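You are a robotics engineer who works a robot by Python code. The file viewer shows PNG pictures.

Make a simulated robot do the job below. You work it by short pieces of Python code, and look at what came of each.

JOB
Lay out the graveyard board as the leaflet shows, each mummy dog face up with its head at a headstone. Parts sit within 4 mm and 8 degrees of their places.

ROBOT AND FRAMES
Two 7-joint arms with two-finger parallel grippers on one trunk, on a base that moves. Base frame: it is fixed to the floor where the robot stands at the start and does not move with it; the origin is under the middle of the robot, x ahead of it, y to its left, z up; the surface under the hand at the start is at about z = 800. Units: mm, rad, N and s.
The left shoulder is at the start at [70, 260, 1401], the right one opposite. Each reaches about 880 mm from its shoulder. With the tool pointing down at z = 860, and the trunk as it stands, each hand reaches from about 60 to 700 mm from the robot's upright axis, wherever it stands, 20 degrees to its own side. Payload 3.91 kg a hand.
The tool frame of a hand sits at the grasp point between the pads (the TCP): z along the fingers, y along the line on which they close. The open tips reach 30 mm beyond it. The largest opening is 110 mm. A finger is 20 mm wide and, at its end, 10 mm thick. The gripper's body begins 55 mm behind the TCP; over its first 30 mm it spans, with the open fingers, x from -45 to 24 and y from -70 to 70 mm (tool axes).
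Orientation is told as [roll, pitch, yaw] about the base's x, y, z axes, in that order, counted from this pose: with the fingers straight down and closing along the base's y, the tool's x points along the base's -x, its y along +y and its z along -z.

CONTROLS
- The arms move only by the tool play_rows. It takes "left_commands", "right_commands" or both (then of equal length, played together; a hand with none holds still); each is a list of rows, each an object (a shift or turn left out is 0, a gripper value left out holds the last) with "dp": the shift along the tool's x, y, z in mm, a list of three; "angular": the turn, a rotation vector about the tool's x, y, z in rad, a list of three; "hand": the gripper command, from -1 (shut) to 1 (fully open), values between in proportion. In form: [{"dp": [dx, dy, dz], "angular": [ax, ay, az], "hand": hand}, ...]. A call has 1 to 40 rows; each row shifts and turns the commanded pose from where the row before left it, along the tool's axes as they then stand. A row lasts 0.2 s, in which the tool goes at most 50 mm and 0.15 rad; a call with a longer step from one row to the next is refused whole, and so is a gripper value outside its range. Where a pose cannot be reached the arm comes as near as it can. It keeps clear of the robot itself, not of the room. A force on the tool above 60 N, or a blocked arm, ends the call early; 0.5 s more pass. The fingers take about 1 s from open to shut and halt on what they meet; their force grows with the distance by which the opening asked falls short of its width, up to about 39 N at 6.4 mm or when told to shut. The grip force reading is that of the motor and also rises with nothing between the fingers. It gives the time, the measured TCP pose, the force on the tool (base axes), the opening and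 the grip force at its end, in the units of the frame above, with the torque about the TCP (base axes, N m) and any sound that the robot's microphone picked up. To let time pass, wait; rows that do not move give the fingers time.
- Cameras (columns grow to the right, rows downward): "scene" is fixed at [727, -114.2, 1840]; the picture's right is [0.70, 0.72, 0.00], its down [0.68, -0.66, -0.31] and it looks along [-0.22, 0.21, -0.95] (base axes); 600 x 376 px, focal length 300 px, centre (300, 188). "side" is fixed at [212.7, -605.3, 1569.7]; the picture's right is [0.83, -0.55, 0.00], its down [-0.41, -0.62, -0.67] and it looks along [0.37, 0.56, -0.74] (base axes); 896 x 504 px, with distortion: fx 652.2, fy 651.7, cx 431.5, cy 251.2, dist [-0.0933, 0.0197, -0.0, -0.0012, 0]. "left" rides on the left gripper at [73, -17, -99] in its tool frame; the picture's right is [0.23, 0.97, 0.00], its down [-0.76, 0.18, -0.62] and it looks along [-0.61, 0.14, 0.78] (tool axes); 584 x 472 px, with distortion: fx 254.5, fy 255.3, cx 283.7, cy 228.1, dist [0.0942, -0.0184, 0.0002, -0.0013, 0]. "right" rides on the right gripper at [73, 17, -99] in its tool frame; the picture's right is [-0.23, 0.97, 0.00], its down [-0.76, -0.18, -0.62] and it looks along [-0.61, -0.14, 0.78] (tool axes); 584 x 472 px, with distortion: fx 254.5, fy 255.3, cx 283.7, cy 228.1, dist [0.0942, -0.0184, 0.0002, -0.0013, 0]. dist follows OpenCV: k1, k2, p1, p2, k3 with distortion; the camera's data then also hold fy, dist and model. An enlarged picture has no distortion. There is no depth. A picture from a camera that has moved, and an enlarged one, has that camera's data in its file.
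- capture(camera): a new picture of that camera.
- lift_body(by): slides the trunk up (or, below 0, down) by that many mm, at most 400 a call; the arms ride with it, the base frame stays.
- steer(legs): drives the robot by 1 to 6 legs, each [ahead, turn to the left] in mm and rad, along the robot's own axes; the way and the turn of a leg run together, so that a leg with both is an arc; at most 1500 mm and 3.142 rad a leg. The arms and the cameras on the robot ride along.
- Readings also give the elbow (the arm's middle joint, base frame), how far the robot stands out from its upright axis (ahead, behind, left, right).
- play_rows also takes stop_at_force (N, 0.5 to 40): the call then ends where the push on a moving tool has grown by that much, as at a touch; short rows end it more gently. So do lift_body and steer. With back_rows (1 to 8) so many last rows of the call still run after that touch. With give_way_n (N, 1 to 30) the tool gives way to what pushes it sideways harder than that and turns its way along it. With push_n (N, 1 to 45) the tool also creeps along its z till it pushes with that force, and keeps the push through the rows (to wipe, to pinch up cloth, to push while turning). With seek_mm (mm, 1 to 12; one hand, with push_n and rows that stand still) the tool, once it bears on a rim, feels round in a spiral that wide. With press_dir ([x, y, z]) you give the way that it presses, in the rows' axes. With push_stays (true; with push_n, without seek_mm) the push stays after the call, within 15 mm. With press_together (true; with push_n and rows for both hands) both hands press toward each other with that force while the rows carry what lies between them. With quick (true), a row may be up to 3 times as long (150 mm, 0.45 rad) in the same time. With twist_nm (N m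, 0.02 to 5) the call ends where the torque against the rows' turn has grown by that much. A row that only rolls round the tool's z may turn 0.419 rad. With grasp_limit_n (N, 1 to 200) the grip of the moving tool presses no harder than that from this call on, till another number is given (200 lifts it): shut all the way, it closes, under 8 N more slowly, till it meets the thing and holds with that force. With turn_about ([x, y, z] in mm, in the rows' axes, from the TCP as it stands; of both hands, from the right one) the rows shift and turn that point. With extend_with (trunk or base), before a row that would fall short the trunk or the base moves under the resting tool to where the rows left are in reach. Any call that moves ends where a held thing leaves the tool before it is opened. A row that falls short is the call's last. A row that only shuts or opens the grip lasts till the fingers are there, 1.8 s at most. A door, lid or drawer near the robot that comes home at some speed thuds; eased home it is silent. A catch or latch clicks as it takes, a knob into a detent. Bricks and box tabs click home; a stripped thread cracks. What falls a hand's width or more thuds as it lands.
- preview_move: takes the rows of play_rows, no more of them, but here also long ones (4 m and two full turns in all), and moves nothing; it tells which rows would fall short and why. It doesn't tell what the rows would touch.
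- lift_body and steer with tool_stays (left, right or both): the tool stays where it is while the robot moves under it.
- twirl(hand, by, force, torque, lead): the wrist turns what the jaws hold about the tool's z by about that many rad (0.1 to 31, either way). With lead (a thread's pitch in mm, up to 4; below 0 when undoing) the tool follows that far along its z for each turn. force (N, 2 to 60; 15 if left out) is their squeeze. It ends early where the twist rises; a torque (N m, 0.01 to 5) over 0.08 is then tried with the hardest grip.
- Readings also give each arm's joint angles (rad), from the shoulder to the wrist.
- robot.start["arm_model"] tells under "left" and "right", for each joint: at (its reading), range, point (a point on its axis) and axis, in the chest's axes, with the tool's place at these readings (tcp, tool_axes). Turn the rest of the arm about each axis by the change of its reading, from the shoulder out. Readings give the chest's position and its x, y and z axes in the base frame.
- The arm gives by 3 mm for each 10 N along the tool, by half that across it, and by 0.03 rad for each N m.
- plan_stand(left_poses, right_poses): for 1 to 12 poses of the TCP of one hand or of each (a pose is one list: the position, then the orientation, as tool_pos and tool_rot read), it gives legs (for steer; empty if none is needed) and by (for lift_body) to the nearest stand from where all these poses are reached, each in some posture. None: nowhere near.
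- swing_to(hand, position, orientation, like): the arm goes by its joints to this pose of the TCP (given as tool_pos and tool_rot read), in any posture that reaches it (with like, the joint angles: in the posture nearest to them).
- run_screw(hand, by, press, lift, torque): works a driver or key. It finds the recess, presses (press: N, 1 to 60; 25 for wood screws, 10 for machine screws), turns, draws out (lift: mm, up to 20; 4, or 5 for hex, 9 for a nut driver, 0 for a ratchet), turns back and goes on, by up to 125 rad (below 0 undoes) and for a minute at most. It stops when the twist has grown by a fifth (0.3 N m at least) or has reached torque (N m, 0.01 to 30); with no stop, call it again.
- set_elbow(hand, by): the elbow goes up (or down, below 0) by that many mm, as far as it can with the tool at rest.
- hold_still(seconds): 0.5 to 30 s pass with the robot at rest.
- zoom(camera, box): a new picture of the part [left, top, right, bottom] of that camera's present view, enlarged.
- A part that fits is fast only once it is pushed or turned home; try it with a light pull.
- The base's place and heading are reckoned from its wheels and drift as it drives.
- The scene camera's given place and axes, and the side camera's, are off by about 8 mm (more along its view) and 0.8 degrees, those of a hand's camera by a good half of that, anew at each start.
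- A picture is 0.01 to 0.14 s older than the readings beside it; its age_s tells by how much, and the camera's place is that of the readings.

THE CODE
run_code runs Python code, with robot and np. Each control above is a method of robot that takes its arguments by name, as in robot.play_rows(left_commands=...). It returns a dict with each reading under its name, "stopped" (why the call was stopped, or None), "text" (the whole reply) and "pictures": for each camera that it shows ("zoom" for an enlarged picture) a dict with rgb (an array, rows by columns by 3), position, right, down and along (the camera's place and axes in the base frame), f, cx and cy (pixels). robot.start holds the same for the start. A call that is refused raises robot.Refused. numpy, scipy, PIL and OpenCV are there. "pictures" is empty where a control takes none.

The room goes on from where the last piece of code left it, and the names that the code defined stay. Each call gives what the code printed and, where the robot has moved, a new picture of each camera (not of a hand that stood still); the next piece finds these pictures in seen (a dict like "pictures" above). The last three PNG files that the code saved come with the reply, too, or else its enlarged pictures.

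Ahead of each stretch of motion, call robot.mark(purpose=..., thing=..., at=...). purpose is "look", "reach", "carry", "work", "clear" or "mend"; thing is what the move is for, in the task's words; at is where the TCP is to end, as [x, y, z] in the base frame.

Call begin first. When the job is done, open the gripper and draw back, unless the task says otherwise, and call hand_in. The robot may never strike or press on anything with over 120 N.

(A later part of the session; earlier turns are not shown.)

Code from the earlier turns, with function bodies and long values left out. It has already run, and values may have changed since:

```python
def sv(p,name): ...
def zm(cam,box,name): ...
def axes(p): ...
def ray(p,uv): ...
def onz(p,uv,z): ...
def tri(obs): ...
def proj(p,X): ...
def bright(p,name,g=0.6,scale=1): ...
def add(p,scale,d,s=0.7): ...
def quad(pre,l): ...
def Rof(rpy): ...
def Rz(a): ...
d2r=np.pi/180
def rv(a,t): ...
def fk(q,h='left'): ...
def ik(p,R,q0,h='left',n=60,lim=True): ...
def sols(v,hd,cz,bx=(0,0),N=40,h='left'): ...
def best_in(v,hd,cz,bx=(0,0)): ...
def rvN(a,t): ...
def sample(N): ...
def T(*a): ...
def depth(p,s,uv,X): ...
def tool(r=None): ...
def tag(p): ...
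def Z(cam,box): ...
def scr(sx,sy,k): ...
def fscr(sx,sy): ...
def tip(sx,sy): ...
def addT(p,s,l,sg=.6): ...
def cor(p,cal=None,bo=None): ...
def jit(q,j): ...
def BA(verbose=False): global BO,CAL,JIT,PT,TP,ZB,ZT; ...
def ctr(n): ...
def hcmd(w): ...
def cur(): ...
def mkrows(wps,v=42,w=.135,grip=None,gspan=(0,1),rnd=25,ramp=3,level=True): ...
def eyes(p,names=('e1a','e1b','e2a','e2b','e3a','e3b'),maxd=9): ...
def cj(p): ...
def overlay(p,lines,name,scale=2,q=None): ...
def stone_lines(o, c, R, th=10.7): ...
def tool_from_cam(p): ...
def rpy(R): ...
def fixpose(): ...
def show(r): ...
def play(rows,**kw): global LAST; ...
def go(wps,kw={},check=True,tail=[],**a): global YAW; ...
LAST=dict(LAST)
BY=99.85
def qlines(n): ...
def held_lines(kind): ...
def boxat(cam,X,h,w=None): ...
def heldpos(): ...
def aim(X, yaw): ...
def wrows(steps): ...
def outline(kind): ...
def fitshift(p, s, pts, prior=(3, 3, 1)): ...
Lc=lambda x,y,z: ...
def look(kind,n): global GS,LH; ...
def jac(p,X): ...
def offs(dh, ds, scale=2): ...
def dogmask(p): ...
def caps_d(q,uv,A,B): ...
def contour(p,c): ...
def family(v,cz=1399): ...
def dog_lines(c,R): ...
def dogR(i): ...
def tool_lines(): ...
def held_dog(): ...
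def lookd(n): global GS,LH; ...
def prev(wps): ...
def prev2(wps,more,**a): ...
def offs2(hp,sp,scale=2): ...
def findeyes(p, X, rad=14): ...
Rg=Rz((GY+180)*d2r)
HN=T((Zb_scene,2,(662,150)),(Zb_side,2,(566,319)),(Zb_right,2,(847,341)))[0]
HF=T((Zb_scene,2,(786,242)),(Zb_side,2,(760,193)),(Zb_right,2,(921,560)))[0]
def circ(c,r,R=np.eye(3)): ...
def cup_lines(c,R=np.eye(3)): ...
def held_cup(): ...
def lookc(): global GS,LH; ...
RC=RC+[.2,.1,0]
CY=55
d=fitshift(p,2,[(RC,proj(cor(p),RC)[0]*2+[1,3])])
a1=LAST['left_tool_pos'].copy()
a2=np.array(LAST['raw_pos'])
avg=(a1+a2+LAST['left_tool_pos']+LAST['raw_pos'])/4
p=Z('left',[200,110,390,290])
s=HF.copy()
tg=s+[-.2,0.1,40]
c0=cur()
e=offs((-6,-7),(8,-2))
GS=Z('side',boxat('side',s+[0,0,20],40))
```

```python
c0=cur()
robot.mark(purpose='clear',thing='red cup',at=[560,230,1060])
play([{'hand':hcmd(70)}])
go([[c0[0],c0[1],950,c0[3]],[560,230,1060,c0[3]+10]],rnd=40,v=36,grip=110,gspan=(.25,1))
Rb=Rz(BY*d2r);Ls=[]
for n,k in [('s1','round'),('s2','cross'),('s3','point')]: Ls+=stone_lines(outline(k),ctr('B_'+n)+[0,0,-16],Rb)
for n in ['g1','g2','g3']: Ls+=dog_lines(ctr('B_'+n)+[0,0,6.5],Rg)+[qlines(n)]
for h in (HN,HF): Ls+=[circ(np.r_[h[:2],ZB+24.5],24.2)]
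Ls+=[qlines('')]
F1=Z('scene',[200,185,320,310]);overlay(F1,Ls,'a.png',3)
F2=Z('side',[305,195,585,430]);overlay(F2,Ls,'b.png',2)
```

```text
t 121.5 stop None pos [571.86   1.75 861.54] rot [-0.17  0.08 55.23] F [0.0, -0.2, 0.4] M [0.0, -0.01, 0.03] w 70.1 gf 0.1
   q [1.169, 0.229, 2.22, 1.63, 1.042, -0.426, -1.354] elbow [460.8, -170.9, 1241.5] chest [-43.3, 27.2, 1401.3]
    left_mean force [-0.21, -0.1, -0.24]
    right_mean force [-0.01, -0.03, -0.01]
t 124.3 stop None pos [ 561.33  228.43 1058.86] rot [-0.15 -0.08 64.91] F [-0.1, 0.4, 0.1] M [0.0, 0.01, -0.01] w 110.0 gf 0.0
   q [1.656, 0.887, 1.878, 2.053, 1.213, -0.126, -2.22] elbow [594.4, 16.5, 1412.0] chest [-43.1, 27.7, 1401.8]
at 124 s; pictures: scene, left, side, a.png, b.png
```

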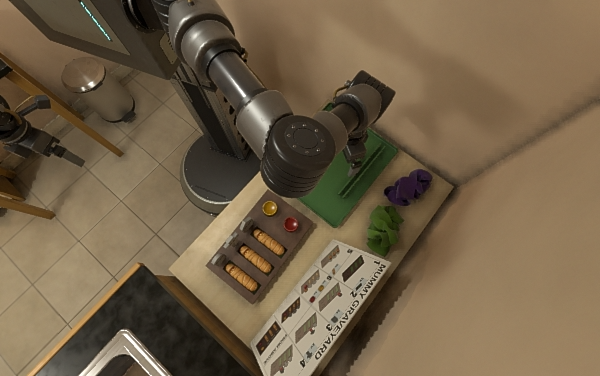

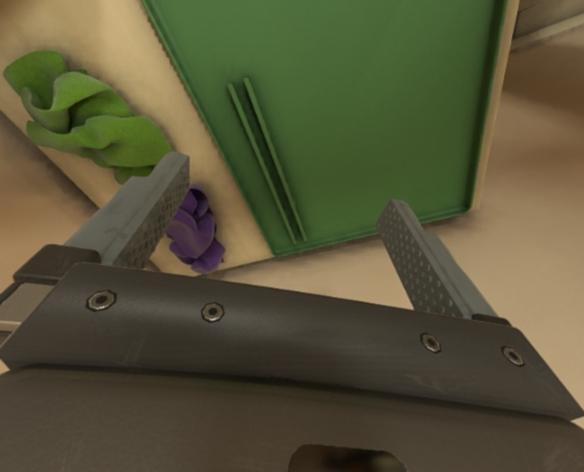

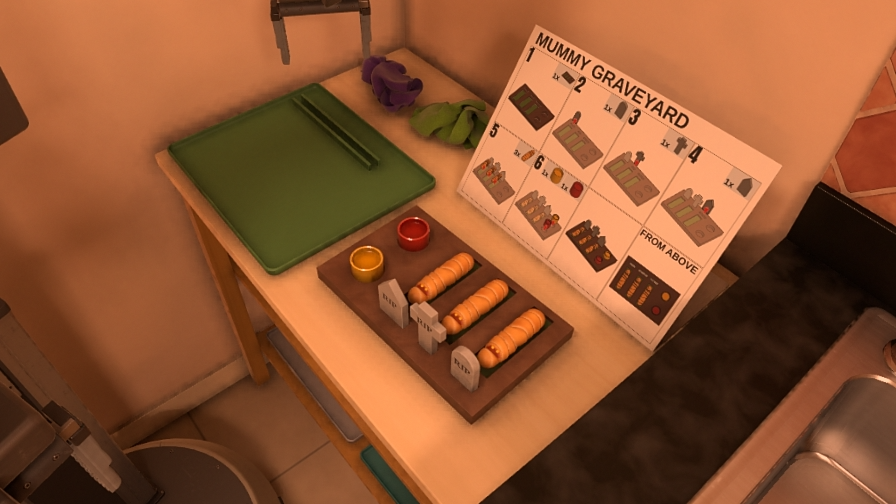

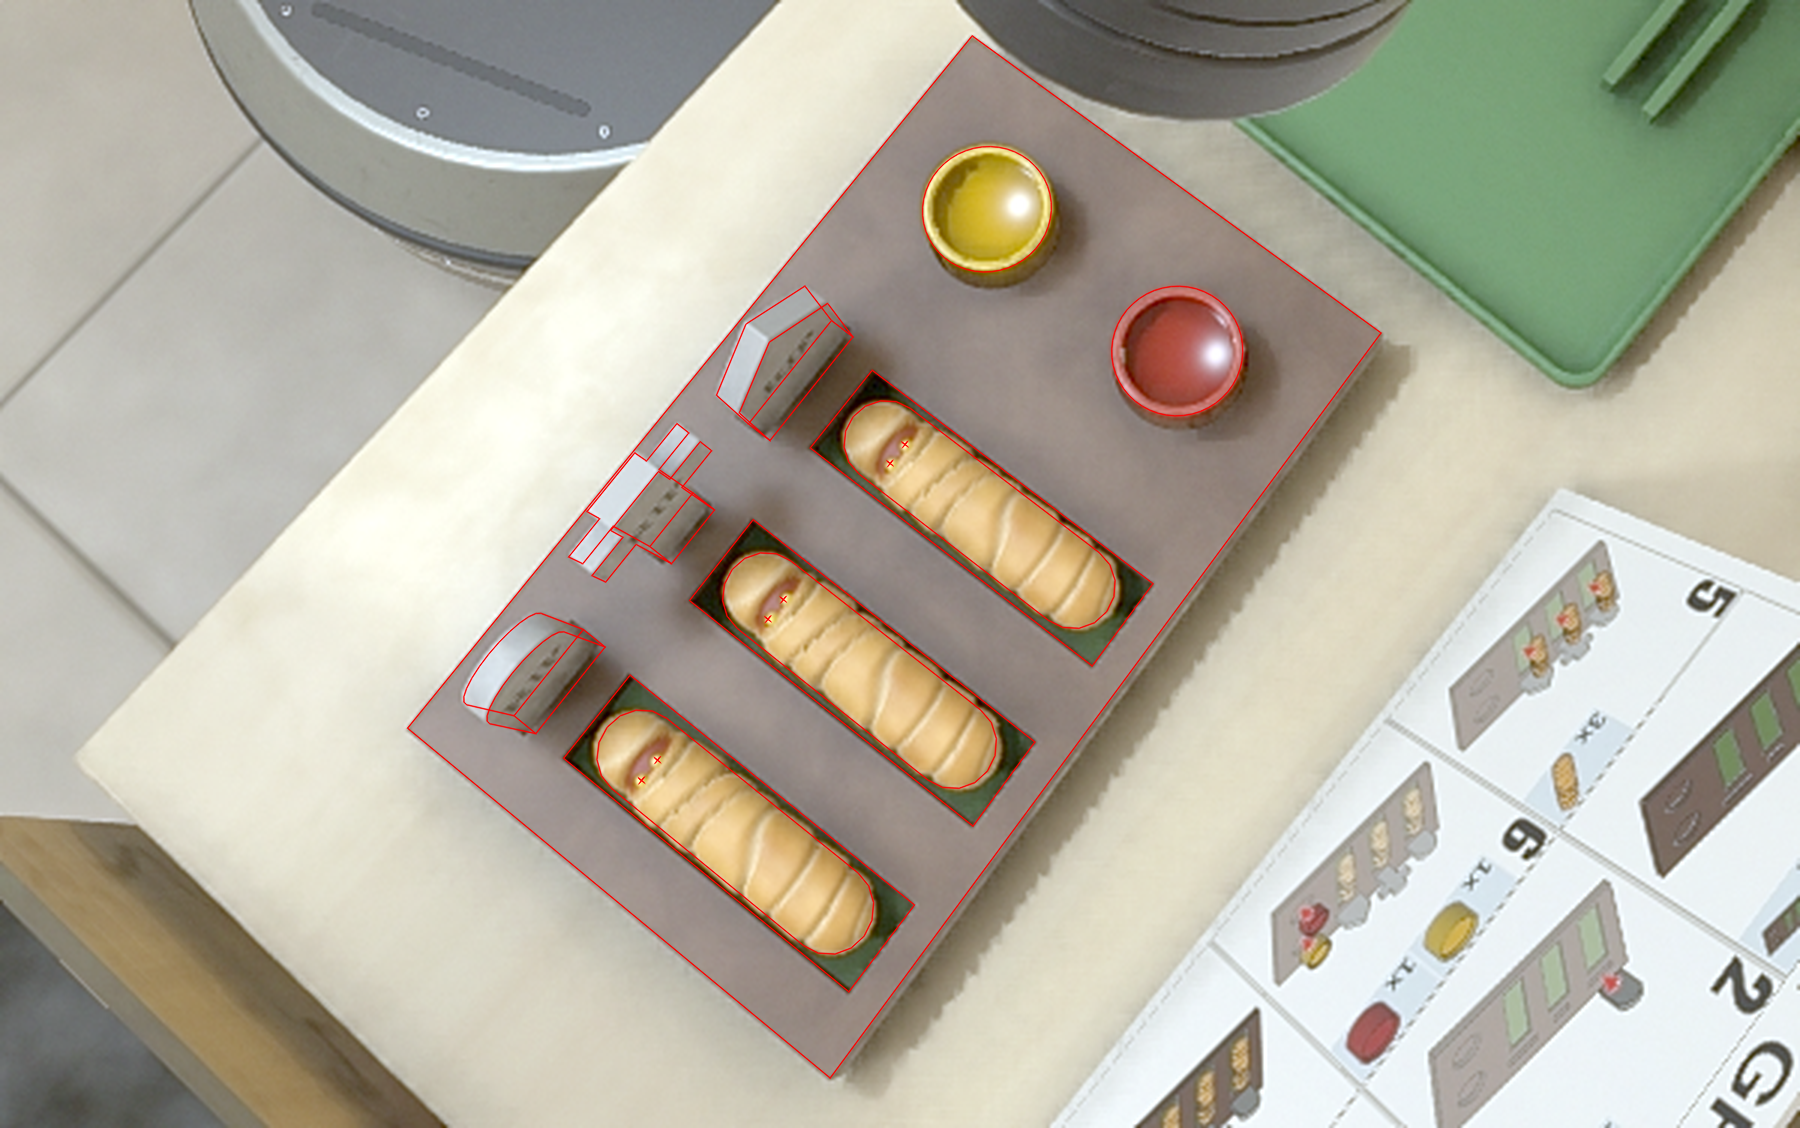

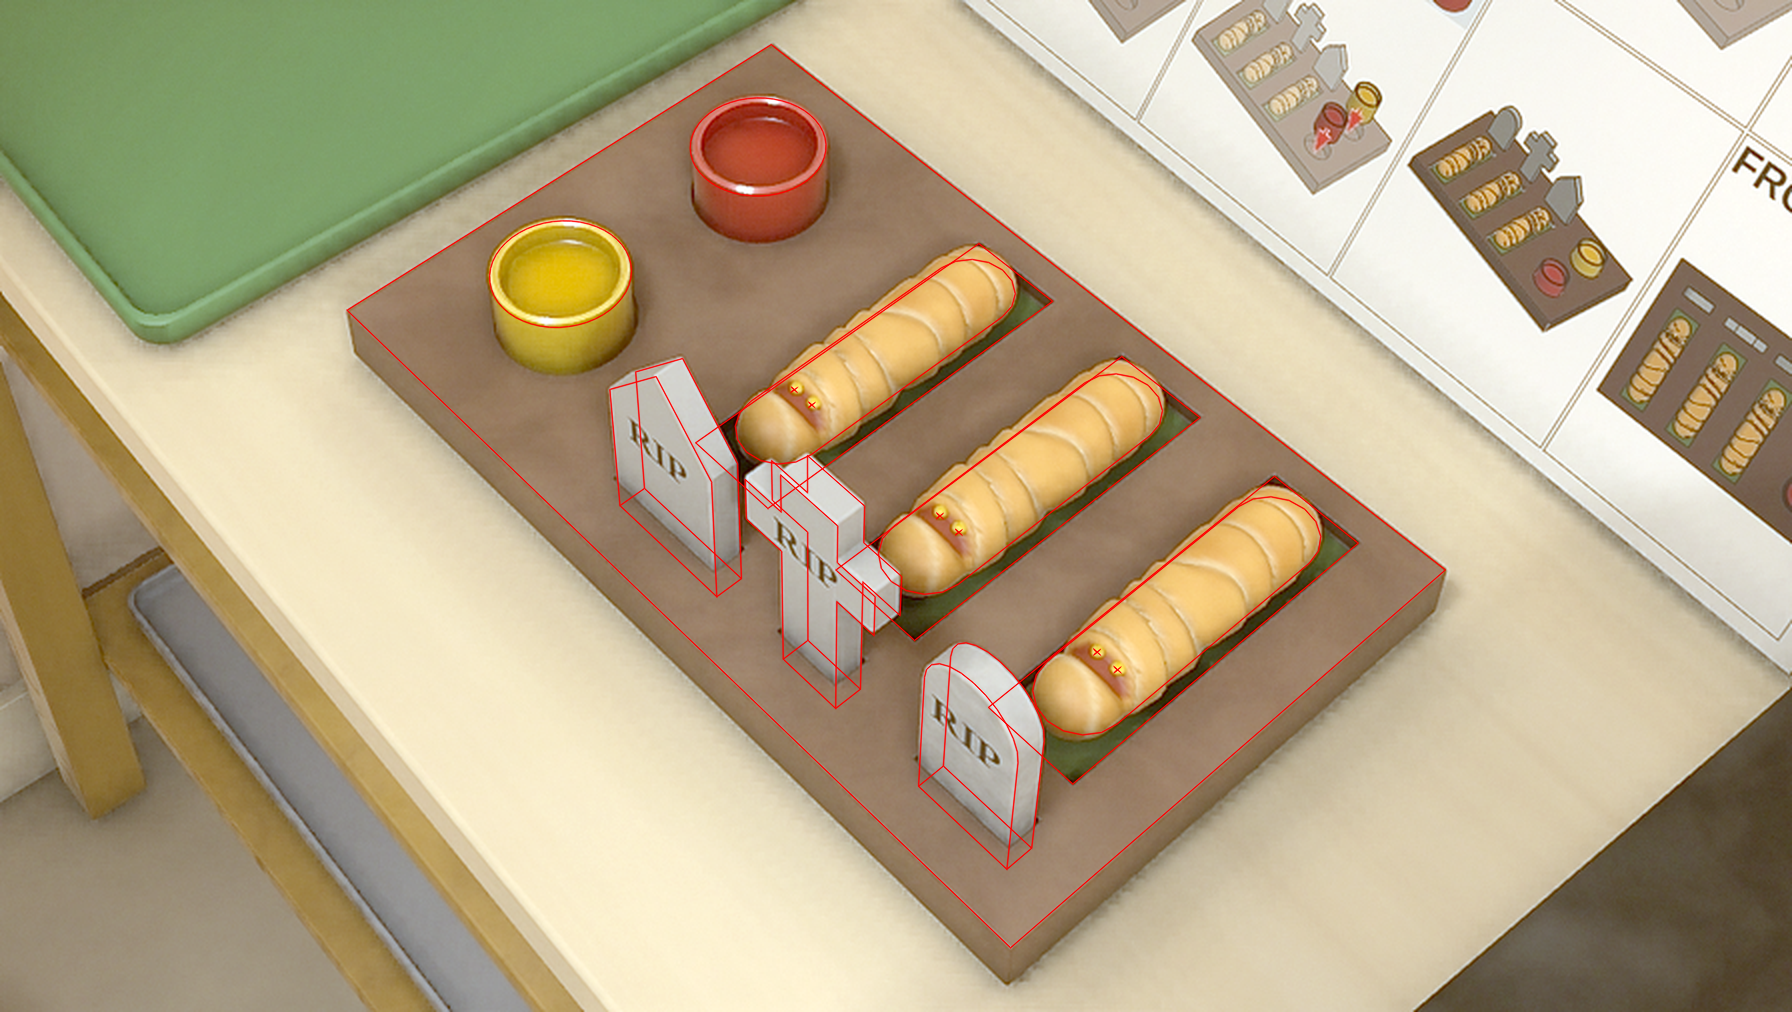

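Request:
hand_in()

```text
Handed in.
```

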